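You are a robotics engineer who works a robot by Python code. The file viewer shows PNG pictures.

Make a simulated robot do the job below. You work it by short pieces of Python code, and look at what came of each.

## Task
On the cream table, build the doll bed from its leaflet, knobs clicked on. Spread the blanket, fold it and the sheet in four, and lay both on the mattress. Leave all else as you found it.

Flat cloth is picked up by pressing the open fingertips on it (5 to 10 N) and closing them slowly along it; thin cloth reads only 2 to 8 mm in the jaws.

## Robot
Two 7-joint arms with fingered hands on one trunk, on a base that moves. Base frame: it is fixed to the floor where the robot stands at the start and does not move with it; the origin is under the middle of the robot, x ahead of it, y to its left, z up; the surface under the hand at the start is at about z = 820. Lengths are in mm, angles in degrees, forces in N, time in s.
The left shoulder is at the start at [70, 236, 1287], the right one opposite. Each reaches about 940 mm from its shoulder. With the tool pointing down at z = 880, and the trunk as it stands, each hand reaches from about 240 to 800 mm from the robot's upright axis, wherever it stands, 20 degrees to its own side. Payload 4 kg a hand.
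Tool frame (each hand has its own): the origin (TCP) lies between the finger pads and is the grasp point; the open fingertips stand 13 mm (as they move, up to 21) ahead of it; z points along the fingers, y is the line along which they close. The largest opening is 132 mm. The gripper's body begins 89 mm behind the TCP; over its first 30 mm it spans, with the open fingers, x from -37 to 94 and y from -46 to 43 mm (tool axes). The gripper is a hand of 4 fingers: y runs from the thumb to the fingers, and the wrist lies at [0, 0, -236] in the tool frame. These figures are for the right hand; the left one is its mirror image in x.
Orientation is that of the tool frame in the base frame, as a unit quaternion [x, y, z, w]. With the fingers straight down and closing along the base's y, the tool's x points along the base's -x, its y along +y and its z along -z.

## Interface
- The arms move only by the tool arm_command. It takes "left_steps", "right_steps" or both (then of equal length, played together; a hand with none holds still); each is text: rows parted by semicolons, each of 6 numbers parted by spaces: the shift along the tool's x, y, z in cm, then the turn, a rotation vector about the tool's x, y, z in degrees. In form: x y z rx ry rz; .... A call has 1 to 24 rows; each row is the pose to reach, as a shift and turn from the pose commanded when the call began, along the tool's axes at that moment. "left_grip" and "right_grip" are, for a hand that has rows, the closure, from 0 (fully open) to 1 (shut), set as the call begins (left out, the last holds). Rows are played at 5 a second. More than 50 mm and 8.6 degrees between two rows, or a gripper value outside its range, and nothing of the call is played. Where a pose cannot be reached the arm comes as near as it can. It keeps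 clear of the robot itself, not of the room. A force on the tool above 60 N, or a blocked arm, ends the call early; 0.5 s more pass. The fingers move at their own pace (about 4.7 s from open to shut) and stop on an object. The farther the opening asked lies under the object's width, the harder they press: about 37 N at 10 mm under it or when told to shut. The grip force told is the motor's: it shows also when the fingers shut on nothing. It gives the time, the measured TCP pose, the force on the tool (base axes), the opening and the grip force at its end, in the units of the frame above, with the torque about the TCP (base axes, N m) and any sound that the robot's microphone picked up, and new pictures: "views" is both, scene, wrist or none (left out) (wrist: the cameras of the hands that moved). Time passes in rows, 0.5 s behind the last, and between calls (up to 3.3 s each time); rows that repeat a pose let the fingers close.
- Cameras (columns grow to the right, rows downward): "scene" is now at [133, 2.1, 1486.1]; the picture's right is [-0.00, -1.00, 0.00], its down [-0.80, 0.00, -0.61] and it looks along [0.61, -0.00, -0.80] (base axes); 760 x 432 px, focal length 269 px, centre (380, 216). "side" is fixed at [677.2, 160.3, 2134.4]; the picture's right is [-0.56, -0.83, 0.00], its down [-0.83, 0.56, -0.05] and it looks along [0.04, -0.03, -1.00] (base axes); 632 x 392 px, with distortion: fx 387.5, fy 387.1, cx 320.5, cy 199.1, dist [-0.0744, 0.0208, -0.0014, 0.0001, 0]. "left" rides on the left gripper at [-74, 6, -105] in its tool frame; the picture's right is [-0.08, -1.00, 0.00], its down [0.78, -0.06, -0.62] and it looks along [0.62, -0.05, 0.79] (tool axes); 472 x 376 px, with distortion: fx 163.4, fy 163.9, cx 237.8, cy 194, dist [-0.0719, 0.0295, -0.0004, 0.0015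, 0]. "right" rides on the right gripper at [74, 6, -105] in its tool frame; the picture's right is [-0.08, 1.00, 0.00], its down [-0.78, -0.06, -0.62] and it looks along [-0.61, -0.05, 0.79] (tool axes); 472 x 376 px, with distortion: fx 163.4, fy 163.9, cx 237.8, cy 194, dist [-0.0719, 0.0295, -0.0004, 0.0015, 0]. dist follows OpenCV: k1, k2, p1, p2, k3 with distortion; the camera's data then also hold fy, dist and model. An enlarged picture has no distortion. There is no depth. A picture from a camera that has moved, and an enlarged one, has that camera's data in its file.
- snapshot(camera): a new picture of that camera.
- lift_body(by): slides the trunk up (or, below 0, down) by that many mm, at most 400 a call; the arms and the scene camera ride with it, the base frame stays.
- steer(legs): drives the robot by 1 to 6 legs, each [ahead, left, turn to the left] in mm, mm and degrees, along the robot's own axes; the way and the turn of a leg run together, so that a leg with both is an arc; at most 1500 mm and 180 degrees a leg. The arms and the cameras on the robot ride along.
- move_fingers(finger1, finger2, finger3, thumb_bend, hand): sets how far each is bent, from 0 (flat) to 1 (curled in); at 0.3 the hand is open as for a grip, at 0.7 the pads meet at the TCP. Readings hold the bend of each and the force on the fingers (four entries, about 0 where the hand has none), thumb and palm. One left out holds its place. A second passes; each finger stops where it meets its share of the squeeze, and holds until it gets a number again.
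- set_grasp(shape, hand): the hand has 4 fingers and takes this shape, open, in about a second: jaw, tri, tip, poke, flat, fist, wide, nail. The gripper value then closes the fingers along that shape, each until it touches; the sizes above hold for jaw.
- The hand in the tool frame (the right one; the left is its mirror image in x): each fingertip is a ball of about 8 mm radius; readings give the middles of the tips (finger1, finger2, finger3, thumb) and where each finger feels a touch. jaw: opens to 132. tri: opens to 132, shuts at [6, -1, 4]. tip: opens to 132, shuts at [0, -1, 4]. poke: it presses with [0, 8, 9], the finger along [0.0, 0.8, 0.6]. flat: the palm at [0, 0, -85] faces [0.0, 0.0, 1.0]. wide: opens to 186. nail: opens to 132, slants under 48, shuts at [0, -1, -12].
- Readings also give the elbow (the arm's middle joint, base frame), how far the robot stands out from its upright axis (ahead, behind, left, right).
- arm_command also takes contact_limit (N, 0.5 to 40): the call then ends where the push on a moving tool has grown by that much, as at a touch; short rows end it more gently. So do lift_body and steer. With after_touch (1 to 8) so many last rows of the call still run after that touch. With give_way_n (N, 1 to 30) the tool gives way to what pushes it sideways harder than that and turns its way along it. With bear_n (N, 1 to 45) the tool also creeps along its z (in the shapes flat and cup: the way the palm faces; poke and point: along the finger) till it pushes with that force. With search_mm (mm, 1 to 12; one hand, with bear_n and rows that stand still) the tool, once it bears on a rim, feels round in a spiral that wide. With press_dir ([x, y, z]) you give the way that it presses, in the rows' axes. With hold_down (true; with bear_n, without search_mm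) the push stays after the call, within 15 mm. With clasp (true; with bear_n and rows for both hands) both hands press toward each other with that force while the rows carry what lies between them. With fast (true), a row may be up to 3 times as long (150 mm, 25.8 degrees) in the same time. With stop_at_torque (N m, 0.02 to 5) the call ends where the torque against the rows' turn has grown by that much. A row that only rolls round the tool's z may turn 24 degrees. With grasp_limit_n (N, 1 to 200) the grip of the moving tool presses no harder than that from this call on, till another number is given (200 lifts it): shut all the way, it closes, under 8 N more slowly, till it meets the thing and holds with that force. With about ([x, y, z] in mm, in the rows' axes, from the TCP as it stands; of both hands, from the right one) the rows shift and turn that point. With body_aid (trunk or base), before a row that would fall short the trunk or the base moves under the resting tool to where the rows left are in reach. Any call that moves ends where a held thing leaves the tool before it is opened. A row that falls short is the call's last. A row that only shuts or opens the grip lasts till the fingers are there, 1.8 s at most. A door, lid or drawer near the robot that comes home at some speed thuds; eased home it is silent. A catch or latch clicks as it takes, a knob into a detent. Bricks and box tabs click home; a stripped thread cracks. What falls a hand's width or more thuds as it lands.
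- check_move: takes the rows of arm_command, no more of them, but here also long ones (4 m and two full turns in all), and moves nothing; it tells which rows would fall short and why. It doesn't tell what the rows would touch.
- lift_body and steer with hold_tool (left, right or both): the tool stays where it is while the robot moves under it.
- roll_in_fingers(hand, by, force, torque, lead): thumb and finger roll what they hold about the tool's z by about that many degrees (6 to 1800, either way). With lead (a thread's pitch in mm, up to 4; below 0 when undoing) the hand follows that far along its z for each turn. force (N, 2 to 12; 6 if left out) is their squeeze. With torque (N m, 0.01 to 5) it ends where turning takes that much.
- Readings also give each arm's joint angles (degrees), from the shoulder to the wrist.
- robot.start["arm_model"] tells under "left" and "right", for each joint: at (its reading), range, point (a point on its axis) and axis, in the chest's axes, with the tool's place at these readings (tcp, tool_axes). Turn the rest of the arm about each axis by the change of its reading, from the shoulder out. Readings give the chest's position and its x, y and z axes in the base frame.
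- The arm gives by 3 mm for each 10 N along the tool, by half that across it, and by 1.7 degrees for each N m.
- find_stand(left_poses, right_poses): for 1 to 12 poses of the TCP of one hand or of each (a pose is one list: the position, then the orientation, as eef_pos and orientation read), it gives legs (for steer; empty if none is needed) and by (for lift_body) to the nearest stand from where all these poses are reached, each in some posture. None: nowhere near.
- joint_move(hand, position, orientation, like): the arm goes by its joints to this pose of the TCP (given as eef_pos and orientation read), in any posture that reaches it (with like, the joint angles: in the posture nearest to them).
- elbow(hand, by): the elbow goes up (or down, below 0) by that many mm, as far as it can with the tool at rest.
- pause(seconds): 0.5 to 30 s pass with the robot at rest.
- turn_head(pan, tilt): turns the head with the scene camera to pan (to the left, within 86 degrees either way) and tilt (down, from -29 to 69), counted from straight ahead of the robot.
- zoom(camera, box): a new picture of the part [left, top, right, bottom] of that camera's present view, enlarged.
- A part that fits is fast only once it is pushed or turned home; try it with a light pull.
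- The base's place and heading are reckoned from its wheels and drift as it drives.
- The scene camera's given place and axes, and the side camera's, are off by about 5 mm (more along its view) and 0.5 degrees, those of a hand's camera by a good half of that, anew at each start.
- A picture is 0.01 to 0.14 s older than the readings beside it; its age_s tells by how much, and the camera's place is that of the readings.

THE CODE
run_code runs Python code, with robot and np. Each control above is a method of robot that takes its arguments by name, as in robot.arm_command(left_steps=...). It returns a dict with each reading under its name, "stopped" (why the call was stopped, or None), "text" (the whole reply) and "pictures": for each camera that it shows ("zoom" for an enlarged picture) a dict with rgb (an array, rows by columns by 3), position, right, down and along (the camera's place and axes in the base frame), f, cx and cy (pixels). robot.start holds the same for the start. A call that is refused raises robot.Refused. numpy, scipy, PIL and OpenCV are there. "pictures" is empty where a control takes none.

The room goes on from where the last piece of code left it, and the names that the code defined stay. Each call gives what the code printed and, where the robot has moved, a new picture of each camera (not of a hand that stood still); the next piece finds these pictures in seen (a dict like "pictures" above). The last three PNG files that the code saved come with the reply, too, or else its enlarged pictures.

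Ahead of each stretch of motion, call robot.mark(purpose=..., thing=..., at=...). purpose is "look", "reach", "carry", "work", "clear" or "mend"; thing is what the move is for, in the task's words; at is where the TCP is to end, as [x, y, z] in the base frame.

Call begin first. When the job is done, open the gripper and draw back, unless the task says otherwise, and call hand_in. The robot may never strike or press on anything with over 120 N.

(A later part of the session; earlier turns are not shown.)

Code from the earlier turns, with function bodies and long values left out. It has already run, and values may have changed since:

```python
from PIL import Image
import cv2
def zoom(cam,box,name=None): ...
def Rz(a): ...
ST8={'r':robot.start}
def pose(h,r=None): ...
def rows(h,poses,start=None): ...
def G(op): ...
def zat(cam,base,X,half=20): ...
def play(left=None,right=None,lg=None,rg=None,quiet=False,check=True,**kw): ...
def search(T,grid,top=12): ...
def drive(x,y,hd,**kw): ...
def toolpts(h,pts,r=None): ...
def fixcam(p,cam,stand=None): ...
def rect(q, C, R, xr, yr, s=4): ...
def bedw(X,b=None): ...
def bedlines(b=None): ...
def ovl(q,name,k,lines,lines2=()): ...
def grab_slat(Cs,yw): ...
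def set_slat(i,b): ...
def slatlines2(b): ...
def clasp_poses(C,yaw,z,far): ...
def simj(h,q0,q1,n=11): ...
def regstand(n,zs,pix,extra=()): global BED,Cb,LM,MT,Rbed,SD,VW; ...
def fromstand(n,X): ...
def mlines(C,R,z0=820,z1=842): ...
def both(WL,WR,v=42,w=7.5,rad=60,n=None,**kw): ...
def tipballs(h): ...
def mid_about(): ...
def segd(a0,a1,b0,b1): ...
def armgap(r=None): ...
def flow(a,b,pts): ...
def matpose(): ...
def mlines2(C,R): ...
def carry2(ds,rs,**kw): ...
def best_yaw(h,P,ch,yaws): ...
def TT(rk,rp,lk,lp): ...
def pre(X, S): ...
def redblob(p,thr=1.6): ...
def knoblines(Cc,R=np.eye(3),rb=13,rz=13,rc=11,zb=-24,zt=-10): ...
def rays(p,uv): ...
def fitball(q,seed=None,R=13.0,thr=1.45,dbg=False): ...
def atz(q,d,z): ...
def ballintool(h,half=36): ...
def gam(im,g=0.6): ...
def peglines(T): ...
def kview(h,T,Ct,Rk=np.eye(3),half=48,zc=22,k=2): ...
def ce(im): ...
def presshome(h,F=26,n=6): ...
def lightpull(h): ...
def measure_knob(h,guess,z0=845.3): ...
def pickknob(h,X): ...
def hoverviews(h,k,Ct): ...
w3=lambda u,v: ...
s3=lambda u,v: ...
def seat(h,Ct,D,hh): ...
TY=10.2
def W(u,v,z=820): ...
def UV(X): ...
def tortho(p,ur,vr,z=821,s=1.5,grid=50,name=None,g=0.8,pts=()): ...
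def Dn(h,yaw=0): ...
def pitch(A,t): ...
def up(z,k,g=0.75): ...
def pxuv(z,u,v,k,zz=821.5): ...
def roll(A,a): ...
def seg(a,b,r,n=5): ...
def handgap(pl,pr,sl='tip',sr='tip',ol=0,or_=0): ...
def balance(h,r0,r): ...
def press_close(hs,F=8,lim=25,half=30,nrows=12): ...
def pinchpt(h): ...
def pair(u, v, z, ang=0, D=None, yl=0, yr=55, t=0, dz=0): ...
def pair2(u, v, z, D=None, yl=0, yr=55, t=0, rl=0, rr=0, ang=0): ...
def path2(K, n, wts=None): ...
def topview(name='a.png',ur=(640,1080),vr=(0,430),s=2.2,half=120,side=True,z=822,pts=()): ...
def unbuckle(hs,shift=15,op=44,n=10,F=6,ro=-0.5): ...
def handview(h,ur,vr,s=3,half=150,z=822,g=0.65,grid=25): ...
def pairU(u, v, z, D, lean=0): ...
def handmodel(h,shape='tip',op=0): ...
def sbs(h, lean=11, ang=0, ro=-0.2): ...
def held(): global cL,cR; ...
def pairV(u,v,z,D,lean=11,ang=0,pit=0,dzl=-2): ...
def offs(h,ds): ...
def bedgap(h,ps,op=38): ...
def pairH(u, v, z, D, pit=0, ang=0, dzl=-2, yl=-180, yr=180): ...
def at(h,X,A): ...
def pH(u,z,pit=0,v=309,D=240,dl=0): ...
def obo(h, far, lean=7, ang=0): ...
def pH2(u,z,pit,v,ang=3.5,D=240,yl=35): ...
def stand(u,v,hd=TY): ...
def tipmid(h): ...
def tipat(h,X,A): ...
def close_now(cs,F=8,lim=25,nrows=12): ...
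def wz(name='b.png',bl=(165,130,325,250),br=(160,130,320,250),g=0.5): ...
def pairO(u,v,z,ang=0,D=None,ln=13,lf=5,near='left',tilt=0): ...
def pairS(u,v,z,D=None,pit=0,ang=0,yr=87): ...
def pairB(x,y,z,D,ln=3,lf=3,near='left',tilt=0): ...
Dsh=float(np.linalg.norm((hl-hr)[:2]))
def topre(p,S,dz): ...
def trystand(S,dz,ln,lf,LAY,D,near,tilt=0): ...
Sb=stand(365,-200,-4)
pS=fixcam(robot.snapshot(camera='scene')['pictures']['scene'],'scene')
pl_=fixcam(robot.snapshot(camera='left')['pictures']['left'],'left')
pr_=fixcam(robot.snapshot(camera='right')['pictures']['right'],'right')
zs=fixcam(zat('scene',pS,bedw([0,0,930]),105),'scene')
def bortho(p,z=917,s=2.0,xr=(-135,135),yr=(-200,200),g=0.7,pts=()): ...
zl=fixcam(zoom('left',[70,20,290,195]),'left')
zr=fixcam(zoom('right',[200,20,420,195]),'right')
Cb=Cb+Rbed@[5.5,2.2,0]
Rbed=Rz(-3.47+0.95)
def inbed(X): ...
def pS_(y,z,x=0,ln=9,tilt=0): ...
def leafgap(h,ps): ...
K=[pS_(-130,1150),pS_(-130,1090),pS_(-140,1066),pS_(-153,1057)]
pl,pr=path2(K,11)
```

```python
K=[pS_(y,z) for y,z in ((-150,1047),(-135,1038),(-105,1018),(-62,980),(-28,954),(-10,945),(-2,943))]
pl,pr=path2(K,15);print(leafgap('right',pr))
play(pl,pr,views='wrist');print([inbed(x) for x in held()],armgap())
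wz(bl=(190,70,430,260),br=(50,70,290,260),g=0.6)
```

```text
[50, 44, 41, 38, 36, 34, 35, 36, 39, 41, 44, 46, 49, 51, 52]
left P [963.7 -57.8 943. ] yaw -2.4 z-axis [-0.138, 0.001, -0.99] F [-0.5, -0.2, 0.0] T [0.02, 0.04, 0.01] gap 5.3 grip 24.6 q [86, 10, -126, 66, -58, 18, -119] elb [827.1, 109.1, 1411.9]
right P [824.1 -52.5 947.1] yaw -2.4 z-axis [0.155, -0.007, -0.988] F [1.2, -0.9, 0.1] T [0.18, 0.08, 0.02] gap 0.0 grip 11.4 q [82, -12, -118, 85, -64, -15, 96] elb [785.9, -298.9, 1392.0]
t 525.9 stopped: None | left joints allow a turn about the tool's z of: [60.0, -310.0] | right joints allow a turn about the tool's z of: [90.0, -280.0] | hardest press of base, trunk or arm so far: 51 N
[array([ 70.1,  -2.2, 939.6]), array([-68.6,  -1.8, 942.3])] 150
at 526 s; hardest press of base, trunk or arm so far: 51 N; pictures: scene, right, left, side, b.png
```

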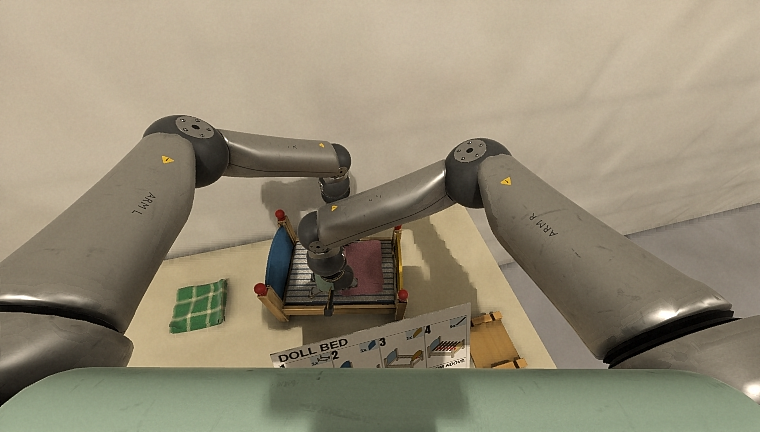

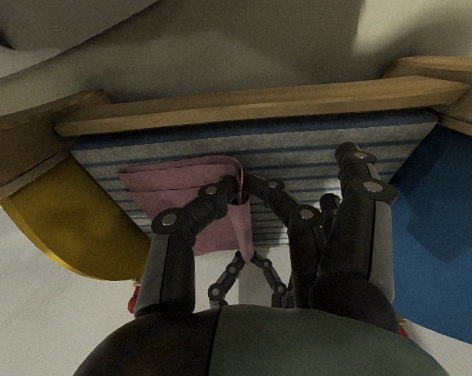

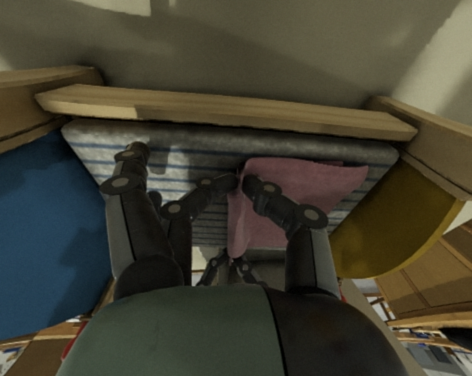

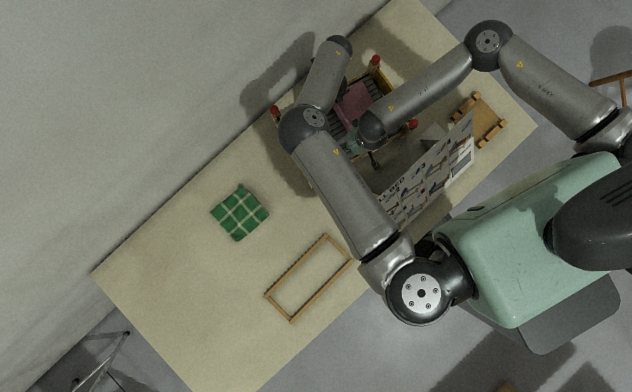

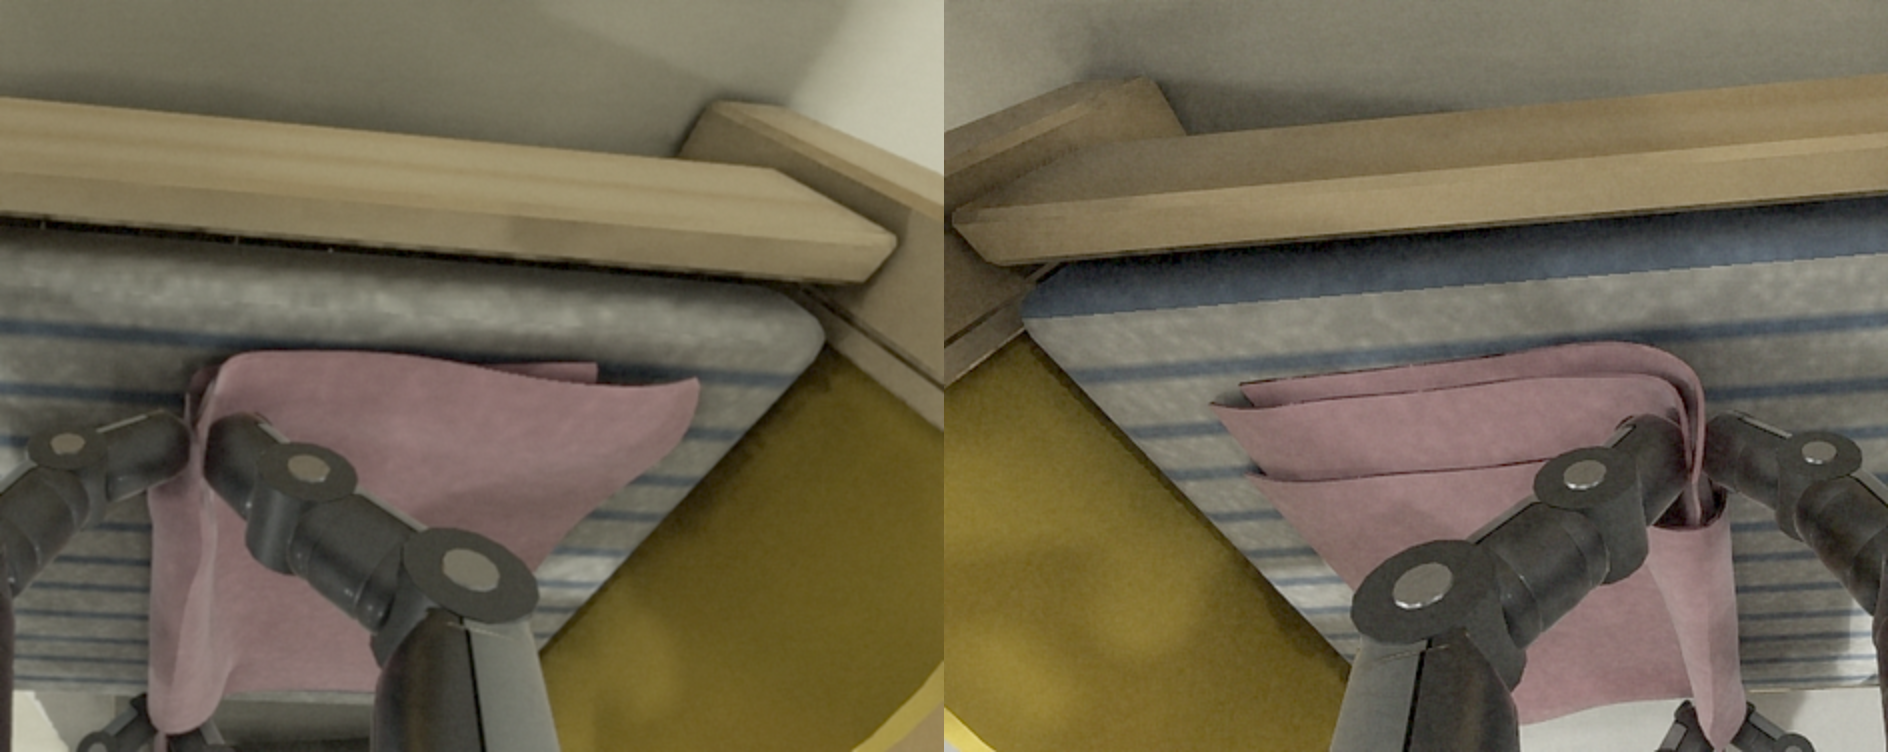

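```python
def offb(h,ds):
    P,A=pose(h);return [(P+Rbed@np.array(d,float),A) for d in ds]
ds=[(0,1,.5),(0,2,1),(0,3.5,3),(0,5,8),(0,5,20),(0,3,45),(0,0,80),(0,-2,120),(0,-2,155),(0,-2,178),(0,-2,187)]
robot.mark(purpose='clear',thing='sheet',at=np.round(offb('right',ds)[-1][0]).tolist())
play(offb('left',ds),offb('right',ds),lg=G(44),rg=G(44),views='wrist');print(armgap())
wz(bl=(130,30,370,200),br=(110,30,350,200),g=0.6)
pS=fixcam(robot.snapshot(camera='scene')['pictures']['scene'],'scene');zs=fixcam(zat('scene',pS,bedw([0,0,930]),85),'scene')
zl=fixcam(zoom('left',[120,20,380,200]),'left')
Image.fromarray(np.hstack([bortho(zs,z=919,s=2.3),bortho(zl,z=919,s=2.3)])).save('a.png')
```

```text
left P [ 964.4  -60.2 1130.5] yaw -2.3 z-axis [-0.138, 0.003, -0.99] F [0.4, -0.3, 0.0] T [0.04, 0.07, -0.01] gap 43.2 grip 0.1 q [106, 16, -119, 82, -71, 25, -115] elb [816.9, 145.0, 1531.0]
right P [ 824.3  -54.1 1134.4] yaw -2.4 z-axis [0.155, -0.005, -0.988] F [0.7, -0.9, -0.2] T [0.19, 0.1, 0.0] gap 44.2 grip 0.0 q [108, -8, -109, 102, -68, 5, 108] elb [780.0, -314.9, 1551.0]
t 528.6 stopped: None | left joints allow a turn about the tool's z of: [70.0, -290.0] | right joints allow a turn about the tool's z of: [70.0, -160.0] | hardest press of base, trunk or arm so far: 51 N
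163
at 529 s; hardest press of base, trunk or arm so far: 51 N; pictures: scene, right, left, side, b.png, a.png
```

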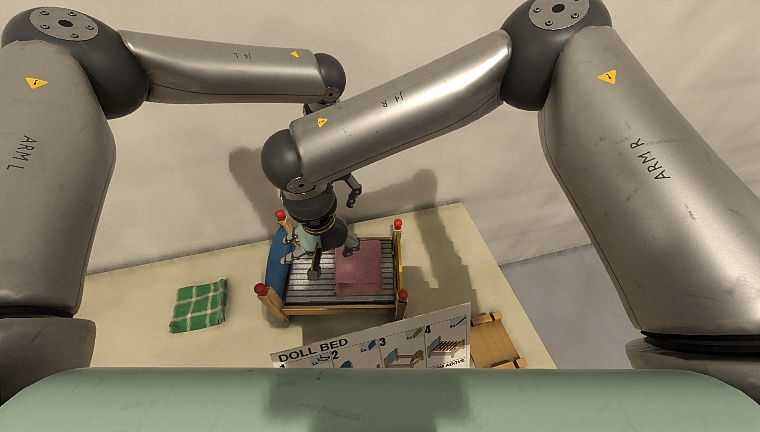

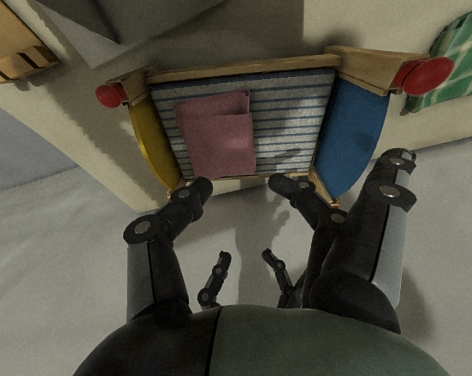

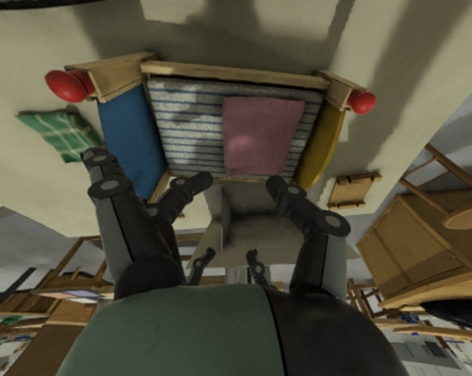

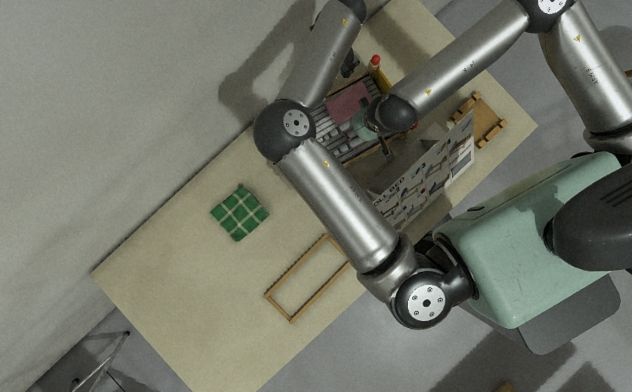

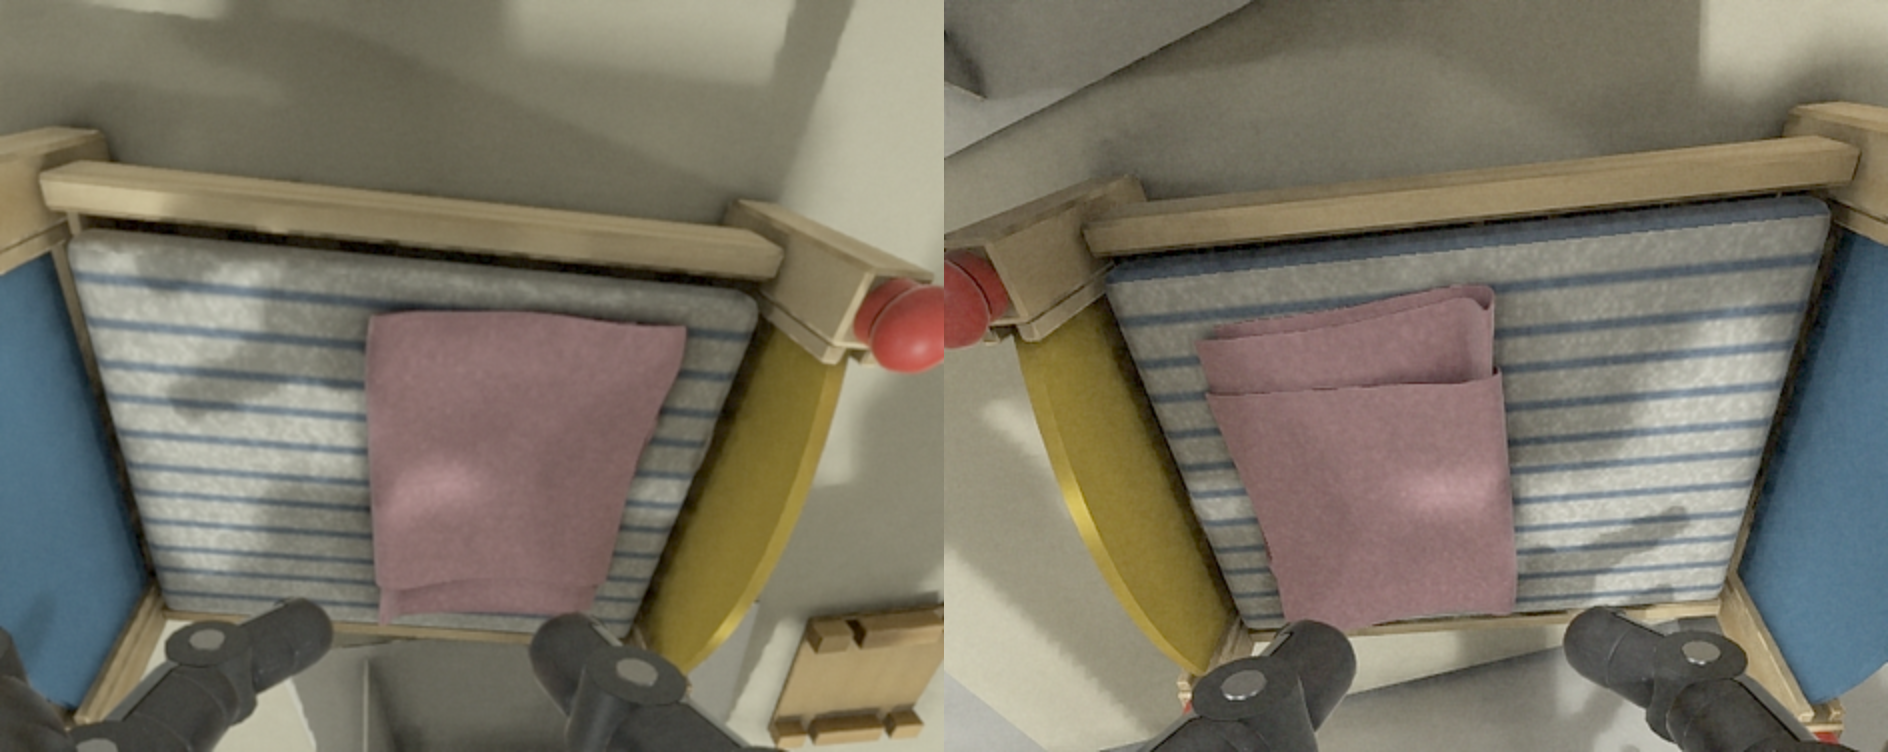

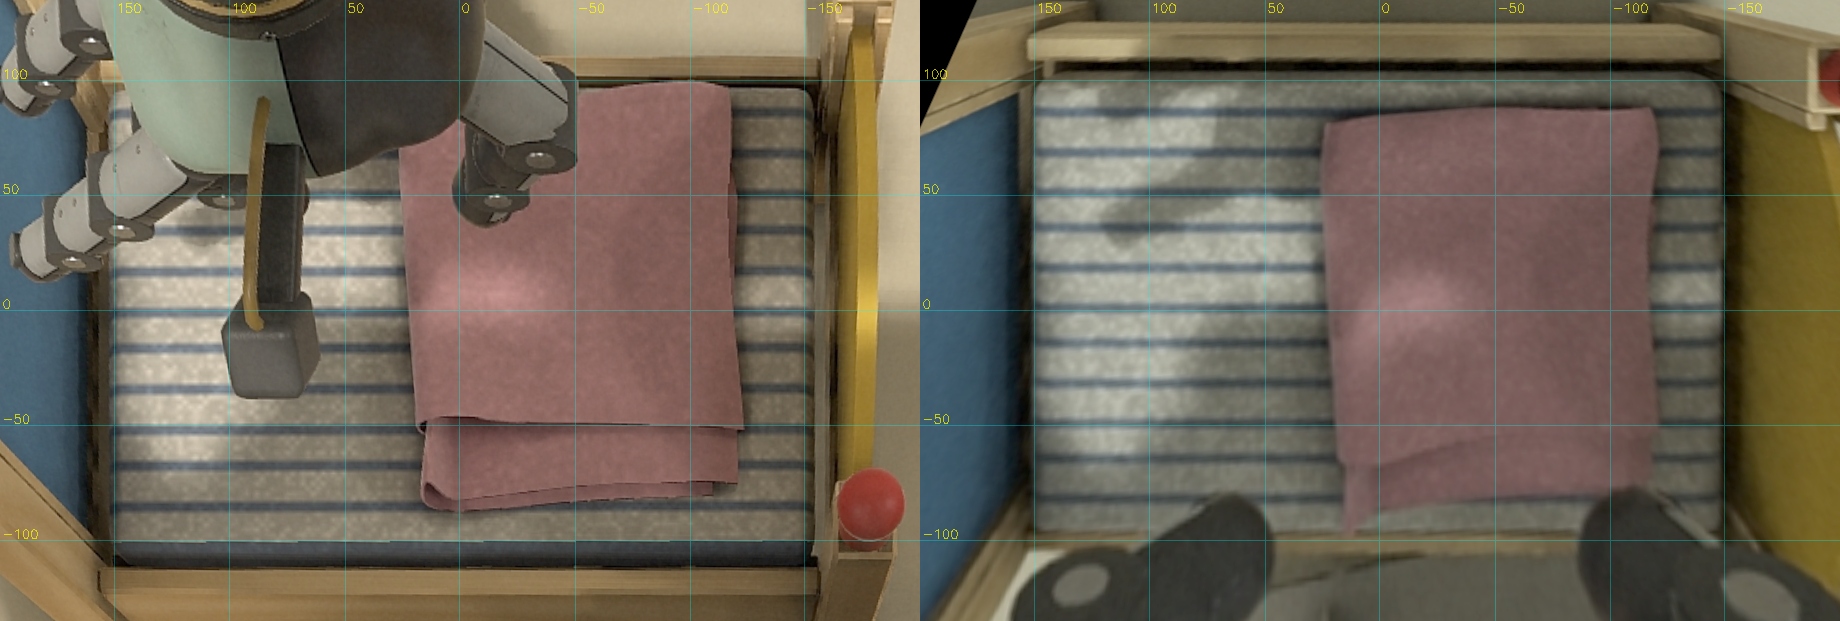

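```python
for cz in (1453,1400):
    T=[]
    for z in (836,1210):
        p=pairO(898,180,z,0,112,13,5,'left');T+=[('left',*p[0]),('right',*p[1])]
    print('pinch',cz)
    search(T,[(*np.round(stand(u0,v0,hd)).tolist(),cz) for u0 in (370,) for v0 in (100,150,200,250) for hd in (2,10,16)],4)
T=[]
for (y,z) in ((140,1210),(155,1062),(22,945)):
    p=pairB(0,y,z,112,13,5,'left');T+=[('left',*p[0]),('right',*p[1])]
print('lay')
search(T,[(*np.round(stand(u0,v0,hd)).tolist(),1453) for u0 in (370,) for v0 in (-100,-50,0,50,100) for hd in (-4,3,10)],6)
print([stand(370,v) for v in (-100,-50,0,50,100,150,200,250)])
```

```text
pinch 1453
16.7 (320.0, 312.0, 16.0, 1453) [17, 23, 17, 17]
1 feasible
pinch 1400
17.7 (329.0, 262.0, 16.0, 1400) [22, 22, 23, 18]
16.4 (320.0, 312.0, 16.0, 1400) [18, 25, 17, 16]
15.9 (320.0, 312.0, 10.0, 1400) [21, 19, 21, 16]
14.1 (338.0, 213.0, 16.0, 1400) [27, 14, 28, 18]
4 feasible
lay
16.4 (373.0, 16.0, 10.0, 1453) [28, 19, 26, 20, 16, 25]
16.2 (364.0, 66.0, 3.0, 1453) [28, 17, 26, 17, 16, 24]
15.2 (382.0, -33.0, 10.0, 1453) [25, 17, 25, 15, 21, 24]
12.9 (355.0, 115.0, -4.0, 1453) [27, 15, 24, 13, 16, 21]
11.8 (373.0, 16.0, 3.0, 1453) [24, 14, 24, 12, 21, 24]
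11.3 (364.0, 66.0, 10.0, 1453) [24, 19, 24, 21, 11, 25]
13 feasible
[(np.float64(381.8608489805778), np.float64(-32.89820687867838), 10.2), (np.float64(373.0066119645987), np.float64(16.311573519783714), 10.2), (np.float64(364.1523749486195), np.float64(65.52135391824581), 10.2), (np.float64(355.2981379326403), np.float64(114.73113431670791), 10.2), (np.float64(346.44390091666116), np.float64(163.94091471517), 10.2), (np.float64(337.589663900682), np.float64(213.15069511363208), 10.2), (np.float64(328.73542688470286), np.float64(262.3604755120942), 10.2), (np.float64(319.8811898687237), np.float64(311.5702559105563), 10.2)]
at 529 s; hardest press of base, trunk or arm so far: 51 N; pictures: none, as the robot has not moved
```

```python
robot.mark(purpose='reach',thing='blanket',at=np.round(W(842,178,838)).tolist())
drive(*stand(368,248,16));print(tipmid('left'),tipmid('right'),armgap())
pS=fixcam(robot.snapshot(camera='scene')['pictures']['scene'],'scene');zs=fixcam(zat('scene',pS,W(895,235,825),48),'scene')
Image.fromarray(tortho(zs,(790,1010),(120,340),z=822,s=4,grid=25)).save('a.png')
Image.fromarray(up(zs,2,0.6)).save('b.png')
```

```text
left P [ 822.   572.2 1130.8] yaw 18.3 z-axis [-0.13, -0.047, -0.99] F [0.2, -0.2, 0.3] T [0.02, 0.04, 0.0] gap 43.2 grip 0.0 q [106, 16, -119, 82, -71, 25, -115] elb [612.2, 712.2, 1531.0]
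right P [ 689.2  528.8 1134. ] yaw 18.4 z-axis [0.148, 0.046, -0.988] F [0.9, -0.7, -0.1] T [0.15, 0.16, 0.01] gap 44.2 grip 0.1 q [108, -8, -108, 102, -68, 5, 108] elb [740.8, 267.9, 1550.9]
t 532.0 stopped: None | hardest press of base, trunk or arm so far: 51 N
[316.7, 304.6, 16.8] [322.3, 305.2, 1452.8]
[ 910.5  416.7 1126.1] [ 772.8  397.2 1129.1] 163
at 532 s; hardest press of base, trunk or arm so far: 51 N; pictures: scene, right, left, side, a.png, b.png
```

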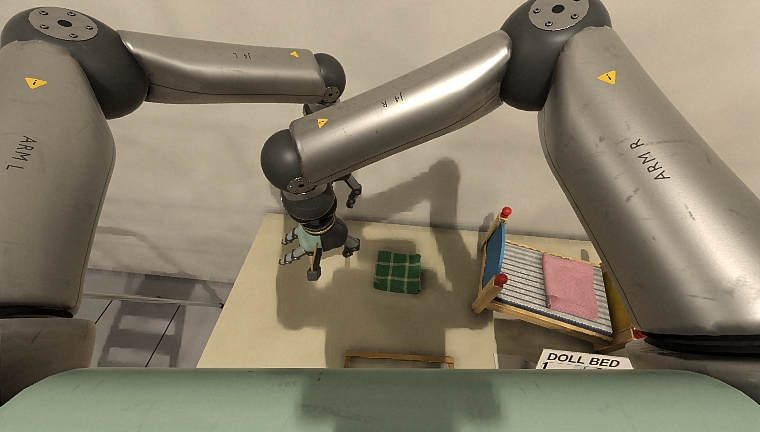

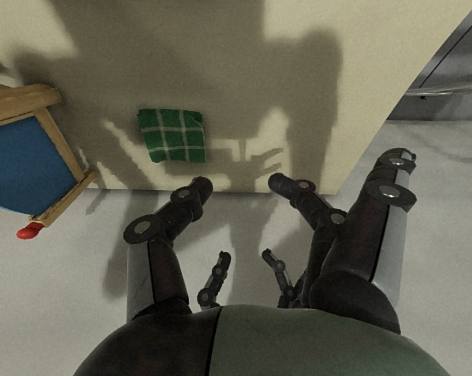

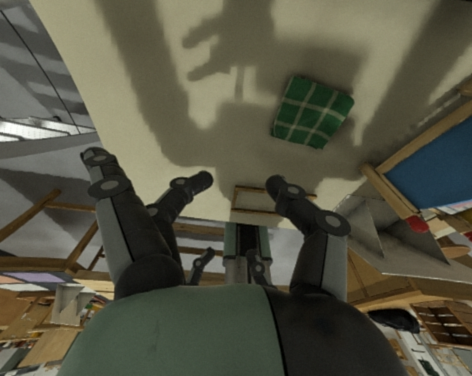

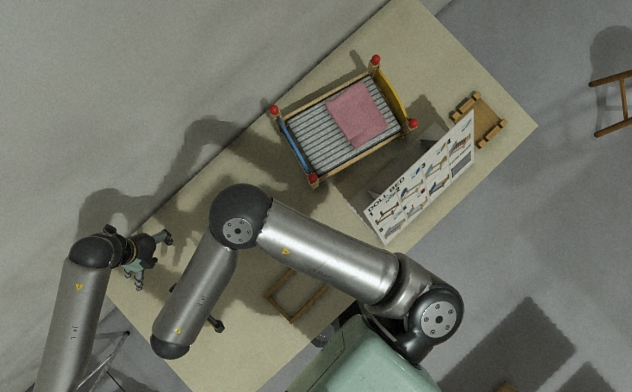

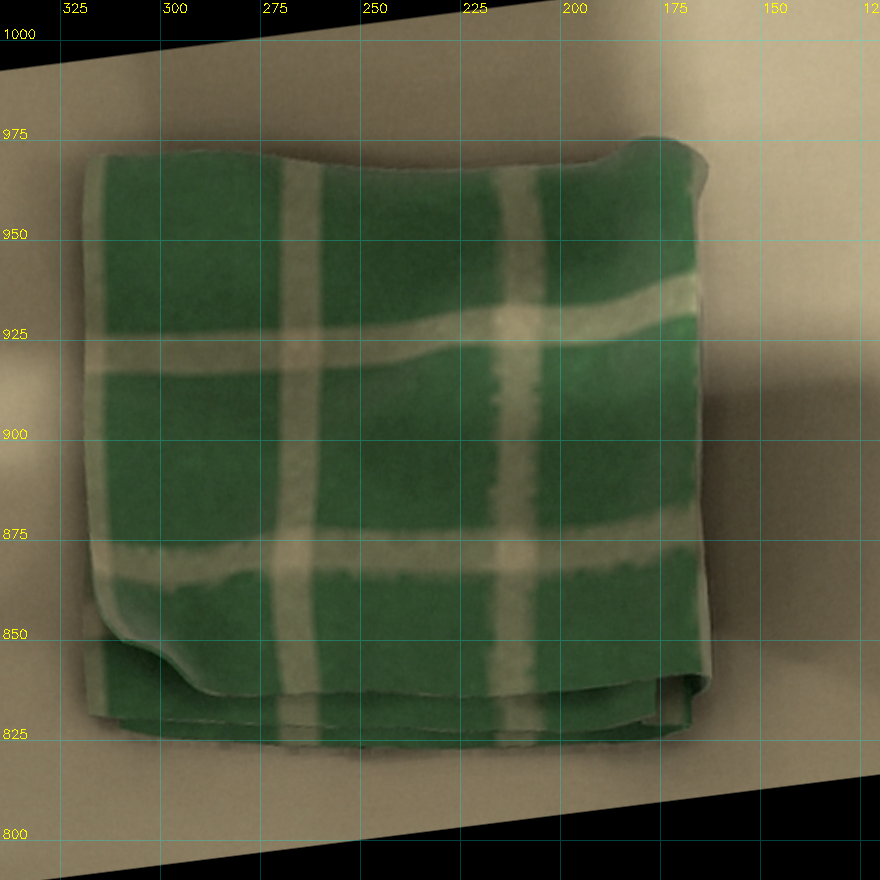

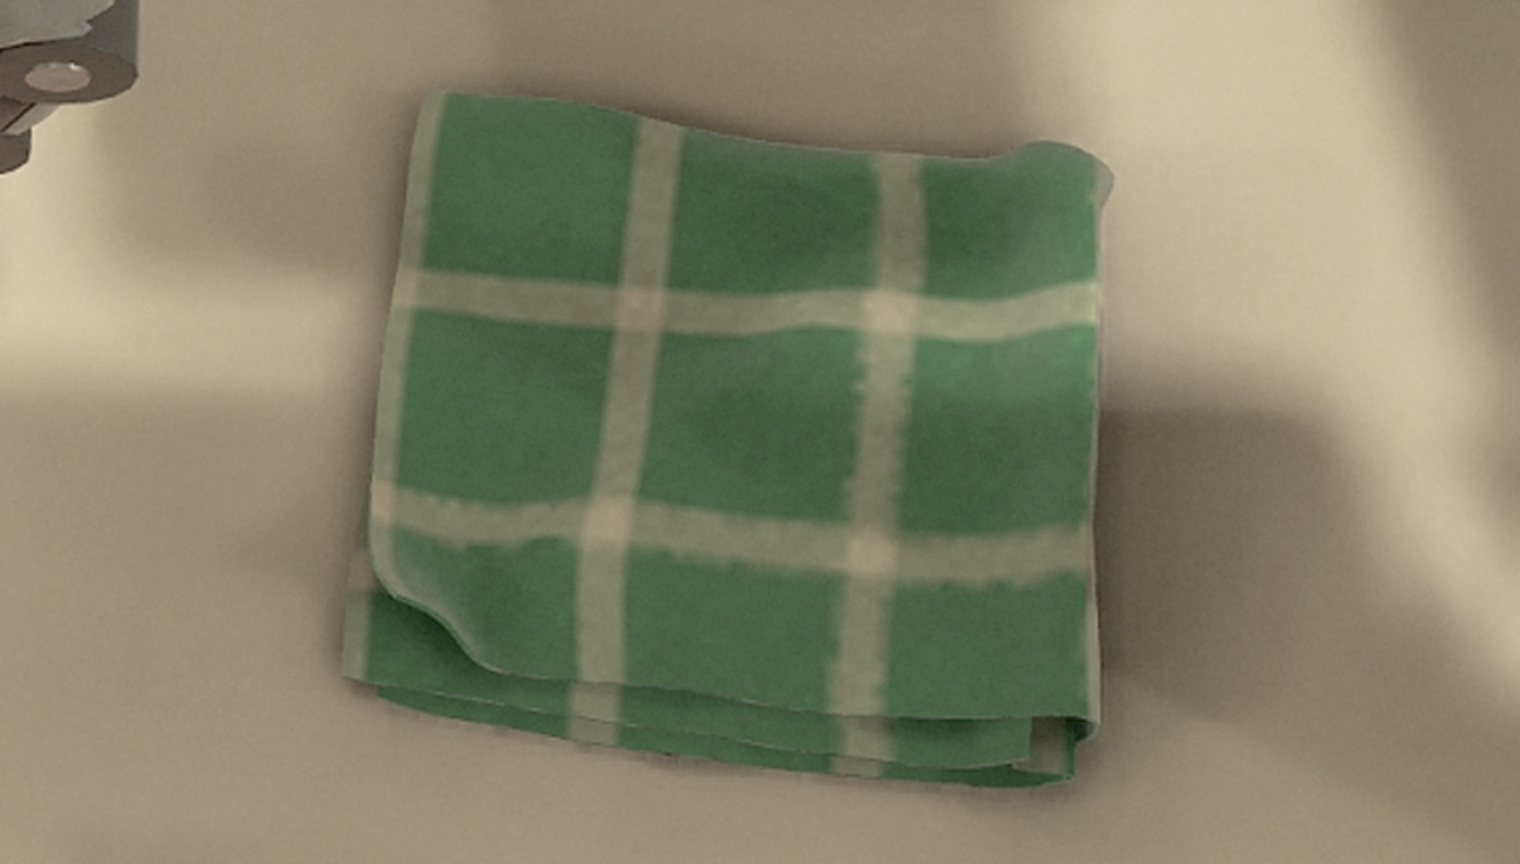

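```python
cL=pinchpt('left');cR=pinchpt('right')
n=24;w=np.ones(n);w[0]=.55;w[-1]=.4;w[-2]=.8;s=np.cumsum(w)/w.sum()
hl,hr=held();c0=(hl+hr)/2;a0=float(np.degrees(np.arctan2(hl[1]-hr[1],hl[0]-hr[0])));print(c0,a0)
pl=[];pr=[]
for t in s:
    c=c0+(np.array([899,183,876.])-c0)*np.array([t**1.5,t,t**1.1]);D=139+(112-139)*t+40*np.sin(np.pi*t)
    p=pairO(c[0],c[1],c[2],a0+(180-a0)*t,D,ln=9+(5-9)*t,lf=8+(13-8)*t,near='right');pl.append(p[0]);pr.append(p[1])
print([handgap(a,b,ol=42,or_=42) for a,b in zip(pl,pr)],min(bedgap('right',pr)),min(bedgap('left',pl)))
print(robot.check_move(left_steps=rows('left',pl),right_steps=rows('right',pr))['text'][:400])
```

```text
[ 841.7  406.9 1127.6] 8.05939831304194
[40, 45, 49, 53, 56, 60, 62, 64, 66, 66, 66, 65, 64, 61, 58, 55, 50, 45, 40, 34, 28, 21, 16, 13] 103 78
every row is in reach
left fingertips at the last pose, as now bent (base frame): [[791.0, 225.0, 881.0], [804.0, 298.0, 872.0], [835.0, 231.0, 894.0], [793.0, 359.0, 873.0]]
right fingertips at the last pose, as now bent (base frame): [[949.0, 253.0, 889.0], [913.0, 318.0, 875.0], [905.0, 243.0, 895.0], [902.0, 379.0, 876.0]]
at 532 s; hardest press of base, trunk or arm so far: 51 N; pictures: scene, side
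```

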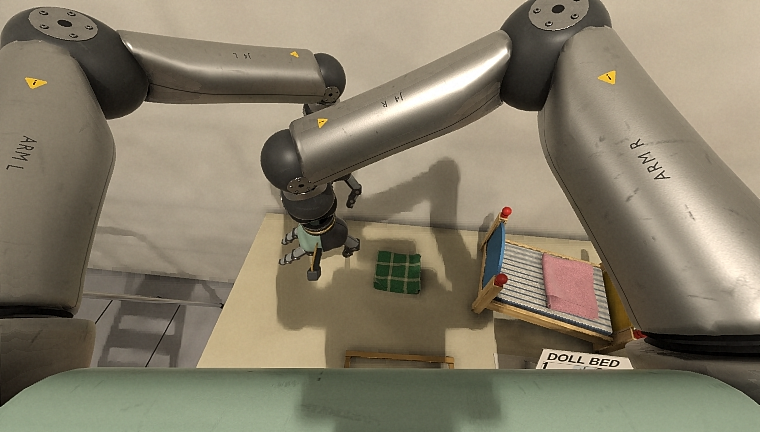

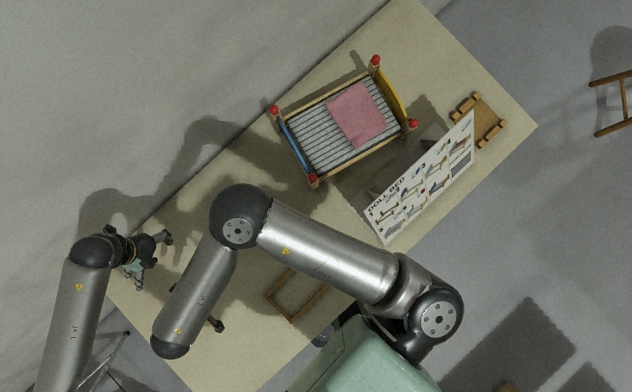

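```python
play(pl,pr,lg=G(42),rg=G(42),views='wrist');print(armgap())
Image.fromarray(np.hstack([handview('left',(800,900),(130,260),s=7),handview('right',(900,1000),(130,260),s=7)])).save('a.png')
print(tipmid('left'),tipmid('right'))
wz(bl=(170,90,350,230),br=(130,90,310,230),g=0.55)
```

```text
left P [798.1 327.2 877.1] yaw -170.1 z-axis [0.22, 0.043, -0.975] F [-0.4, 0.6, 0.5] T [-0.13, -0.02, -0.03] gap 41.9 grip 0.0 q [58, -6, -98, 66, -65, -38, 59] elb [611.0, 565.0, 1270.1]
right P [909.  346.5 879.9] yaw -169.6 z-axis [-0.092, -0.008, -0.996] F [0.5, 0.1, -0.2] T [0.03, 0.1, 0.03] gap 42.6 grip 0.2 q [78, 8, -126, 54, -54, 15, -121] elb [782.0, 169.0, 1359.9]
t 537.9 stopped: None | left joints allow a turn about the tool's z of: [260.0, -210.0] | right joints allow a turn about the tool's z of: [360.0, -60.0] | hardest press of base, trunk or arm so far: 51 N
135
[844.4 181.6 872.4] [955.5 181.2 876.3]
at 538 s; hardest press of base, trunk or arm so far: 51 N; pictures: scene, right, left, side, a.png, b.png
```

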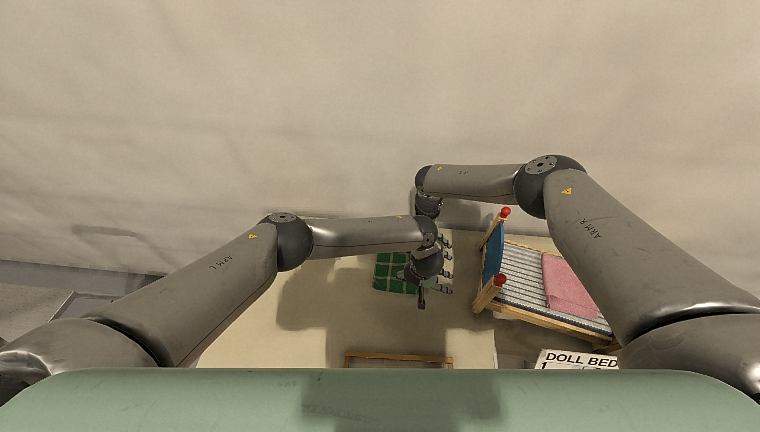

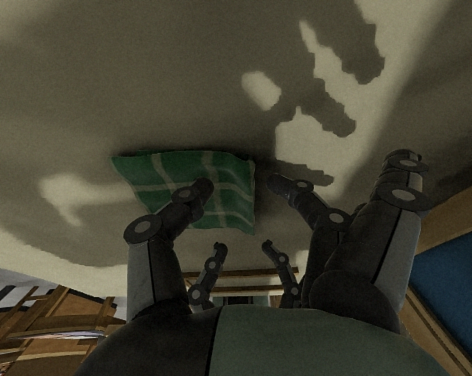

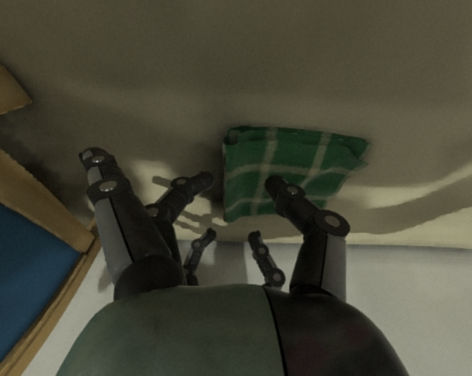

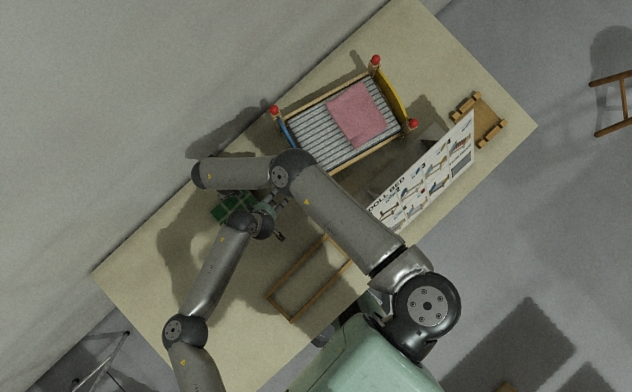

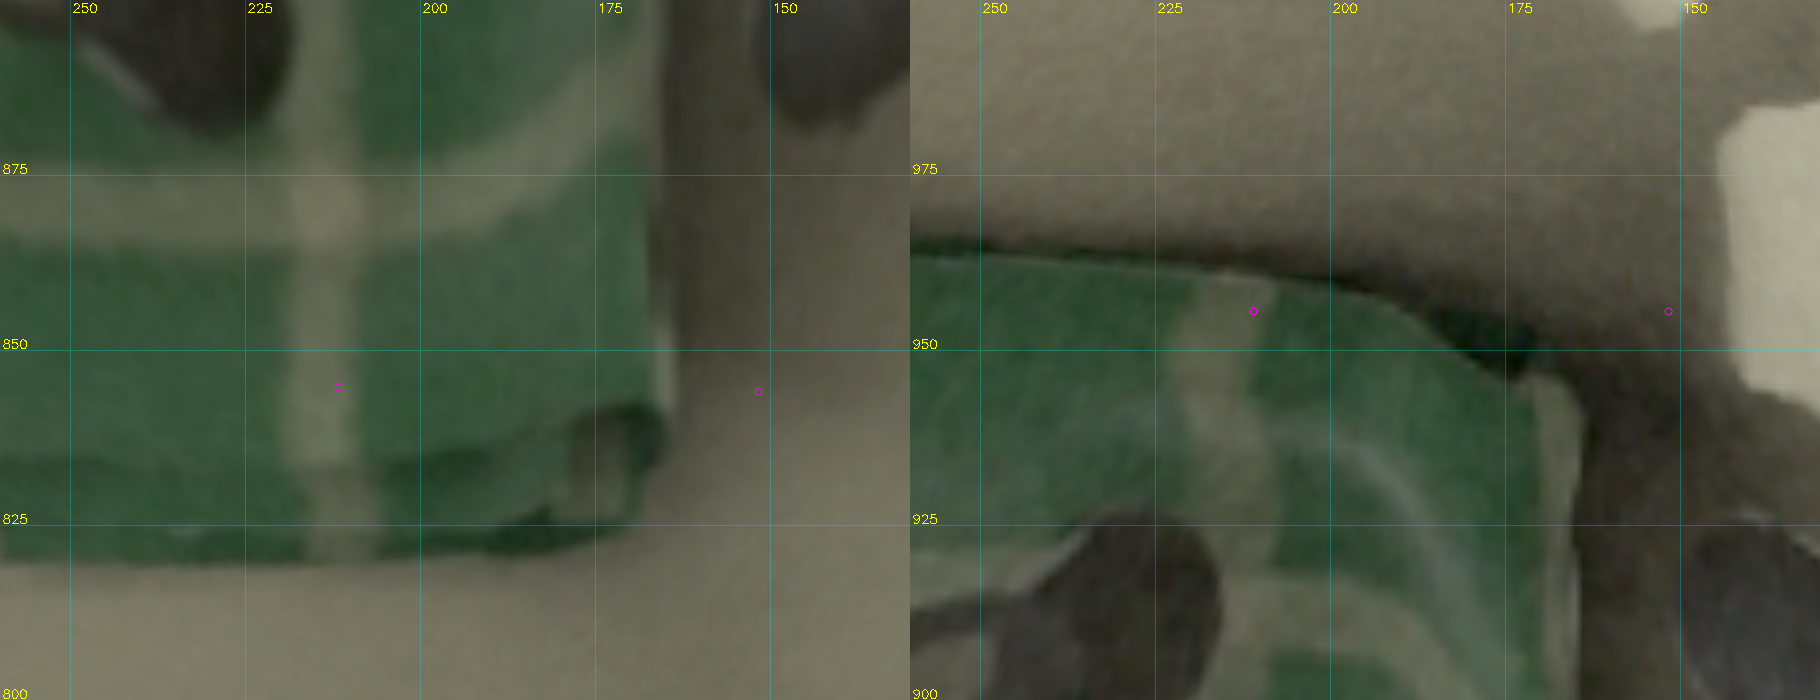

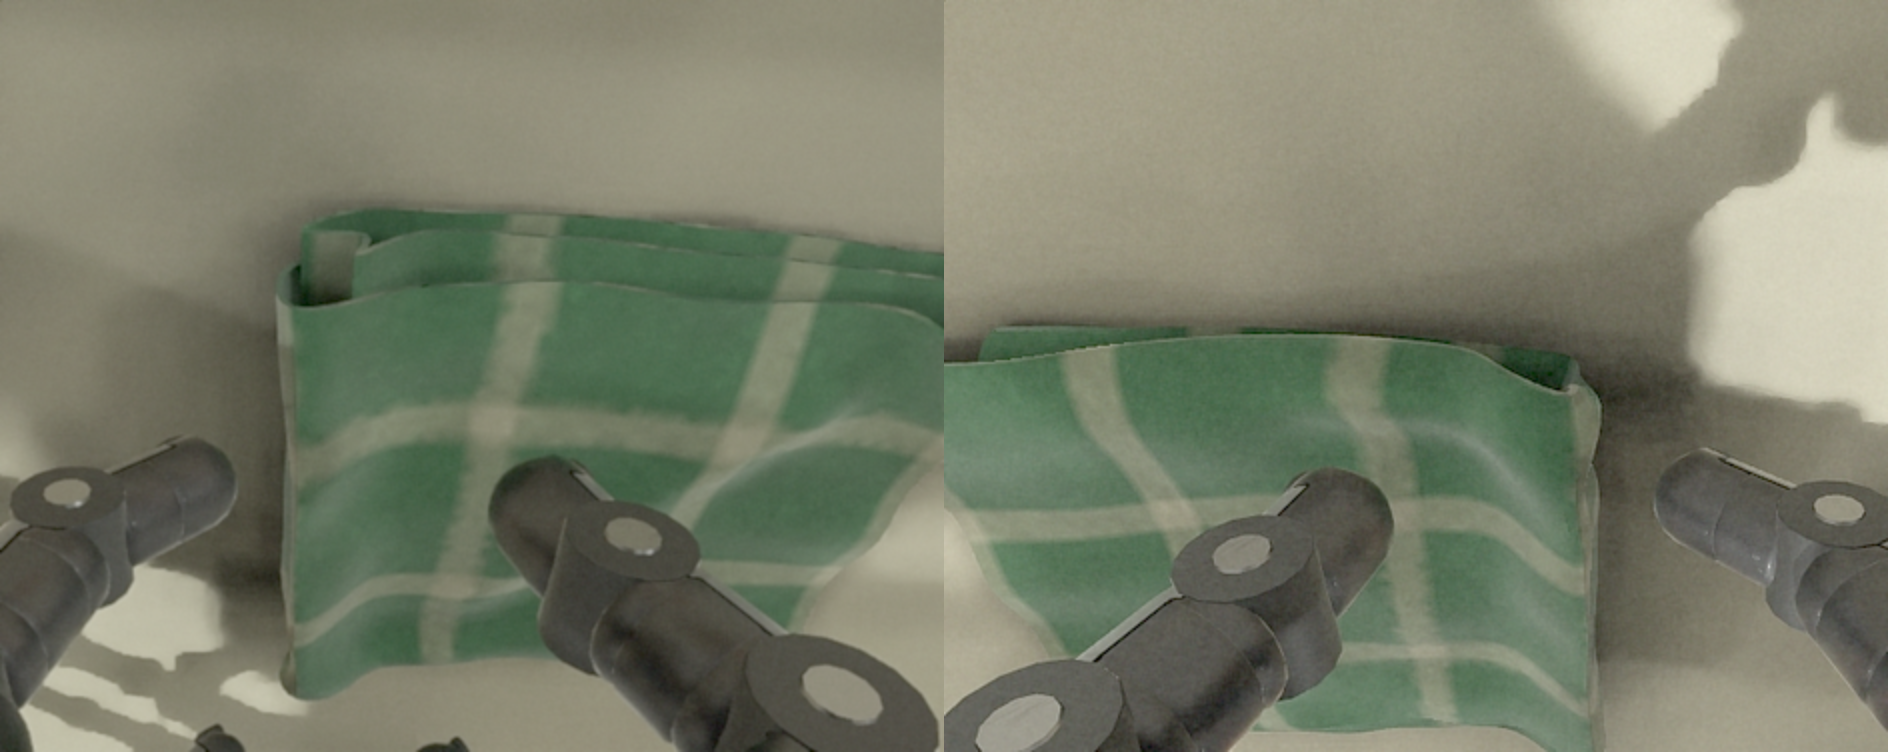

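```python
rfree=dict(ST8['r'])
# tips at the narrower opening sit about 0.5 mm lower in the tool frame
tl=tipat('left',(838,177.8,830.5),roll(obo('left',0,14),4.5));tr=tipat('right',(946,177.5,833),roll(obo('right',1,5),4.5))
print(handgap(tl,tr,ol=26,or_=26))
both([tl],[tr],n=6,lg=G(26),rg=G(26));print(armgap())
cs={}
for h in('left','right'):
    x,y,f=balance(h,rfree,ST8['r']);print(h,x,y,f,[UV(t) for t in toolpts(h,ST8['r'][h+'_fingertips'])[[1,3]]])
wz()
```

```text
12
left P [792.8 322.1 836.1] yaw -169.7 z-axis [0.224, 0.119, -0.967] F [0.5, 0.9, 3.9] T [-0.19, -0.07, -0.04] gap 26.7 grip 0.1 q [54, -12, -102, 54, -61, -40, 56] elb [601.2, 525.9, 1253.9]
right P [901.  340.4 837.9] yaw -169.8 z-axis [-0.093, 0.056, -0.994] F [0.8, 0.1, 2.3] T [0.0, 0.06, 0.02] gap 25.3 grip 0.1 q [72, 10, -126, 52, -48, 14, -122] elb [774.9, 156.9, 1332.1]
t 539.6 stopped: None | left_touch: [-, [-4.9, 19.4, 14.0], -, -] | right_touch: [-, [5.1, 17.8, 14.3], -, -] | left joints allow a turn about the tool's z of: [100.0, -200.0] | right joints allow a turn about the tool's z of: [360.0, -60.0] | hardest press of base, trunk or arm so far: 51 N
138
left 4.422150703136809 24.106351233616788 3.4 [array([839. , 156.8, 829.7]), array([837.9, 199. , 834.9])]
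right 13.396532798223316 14.891760880014083 2.5 [array([945.9, 157.1, 830.5]), array([946.6, 197.2, 835.7])]
at 540 s; hardest press of base, trunk or arm so far: 51 N; pictures: scene, right, left, side, b.png
```

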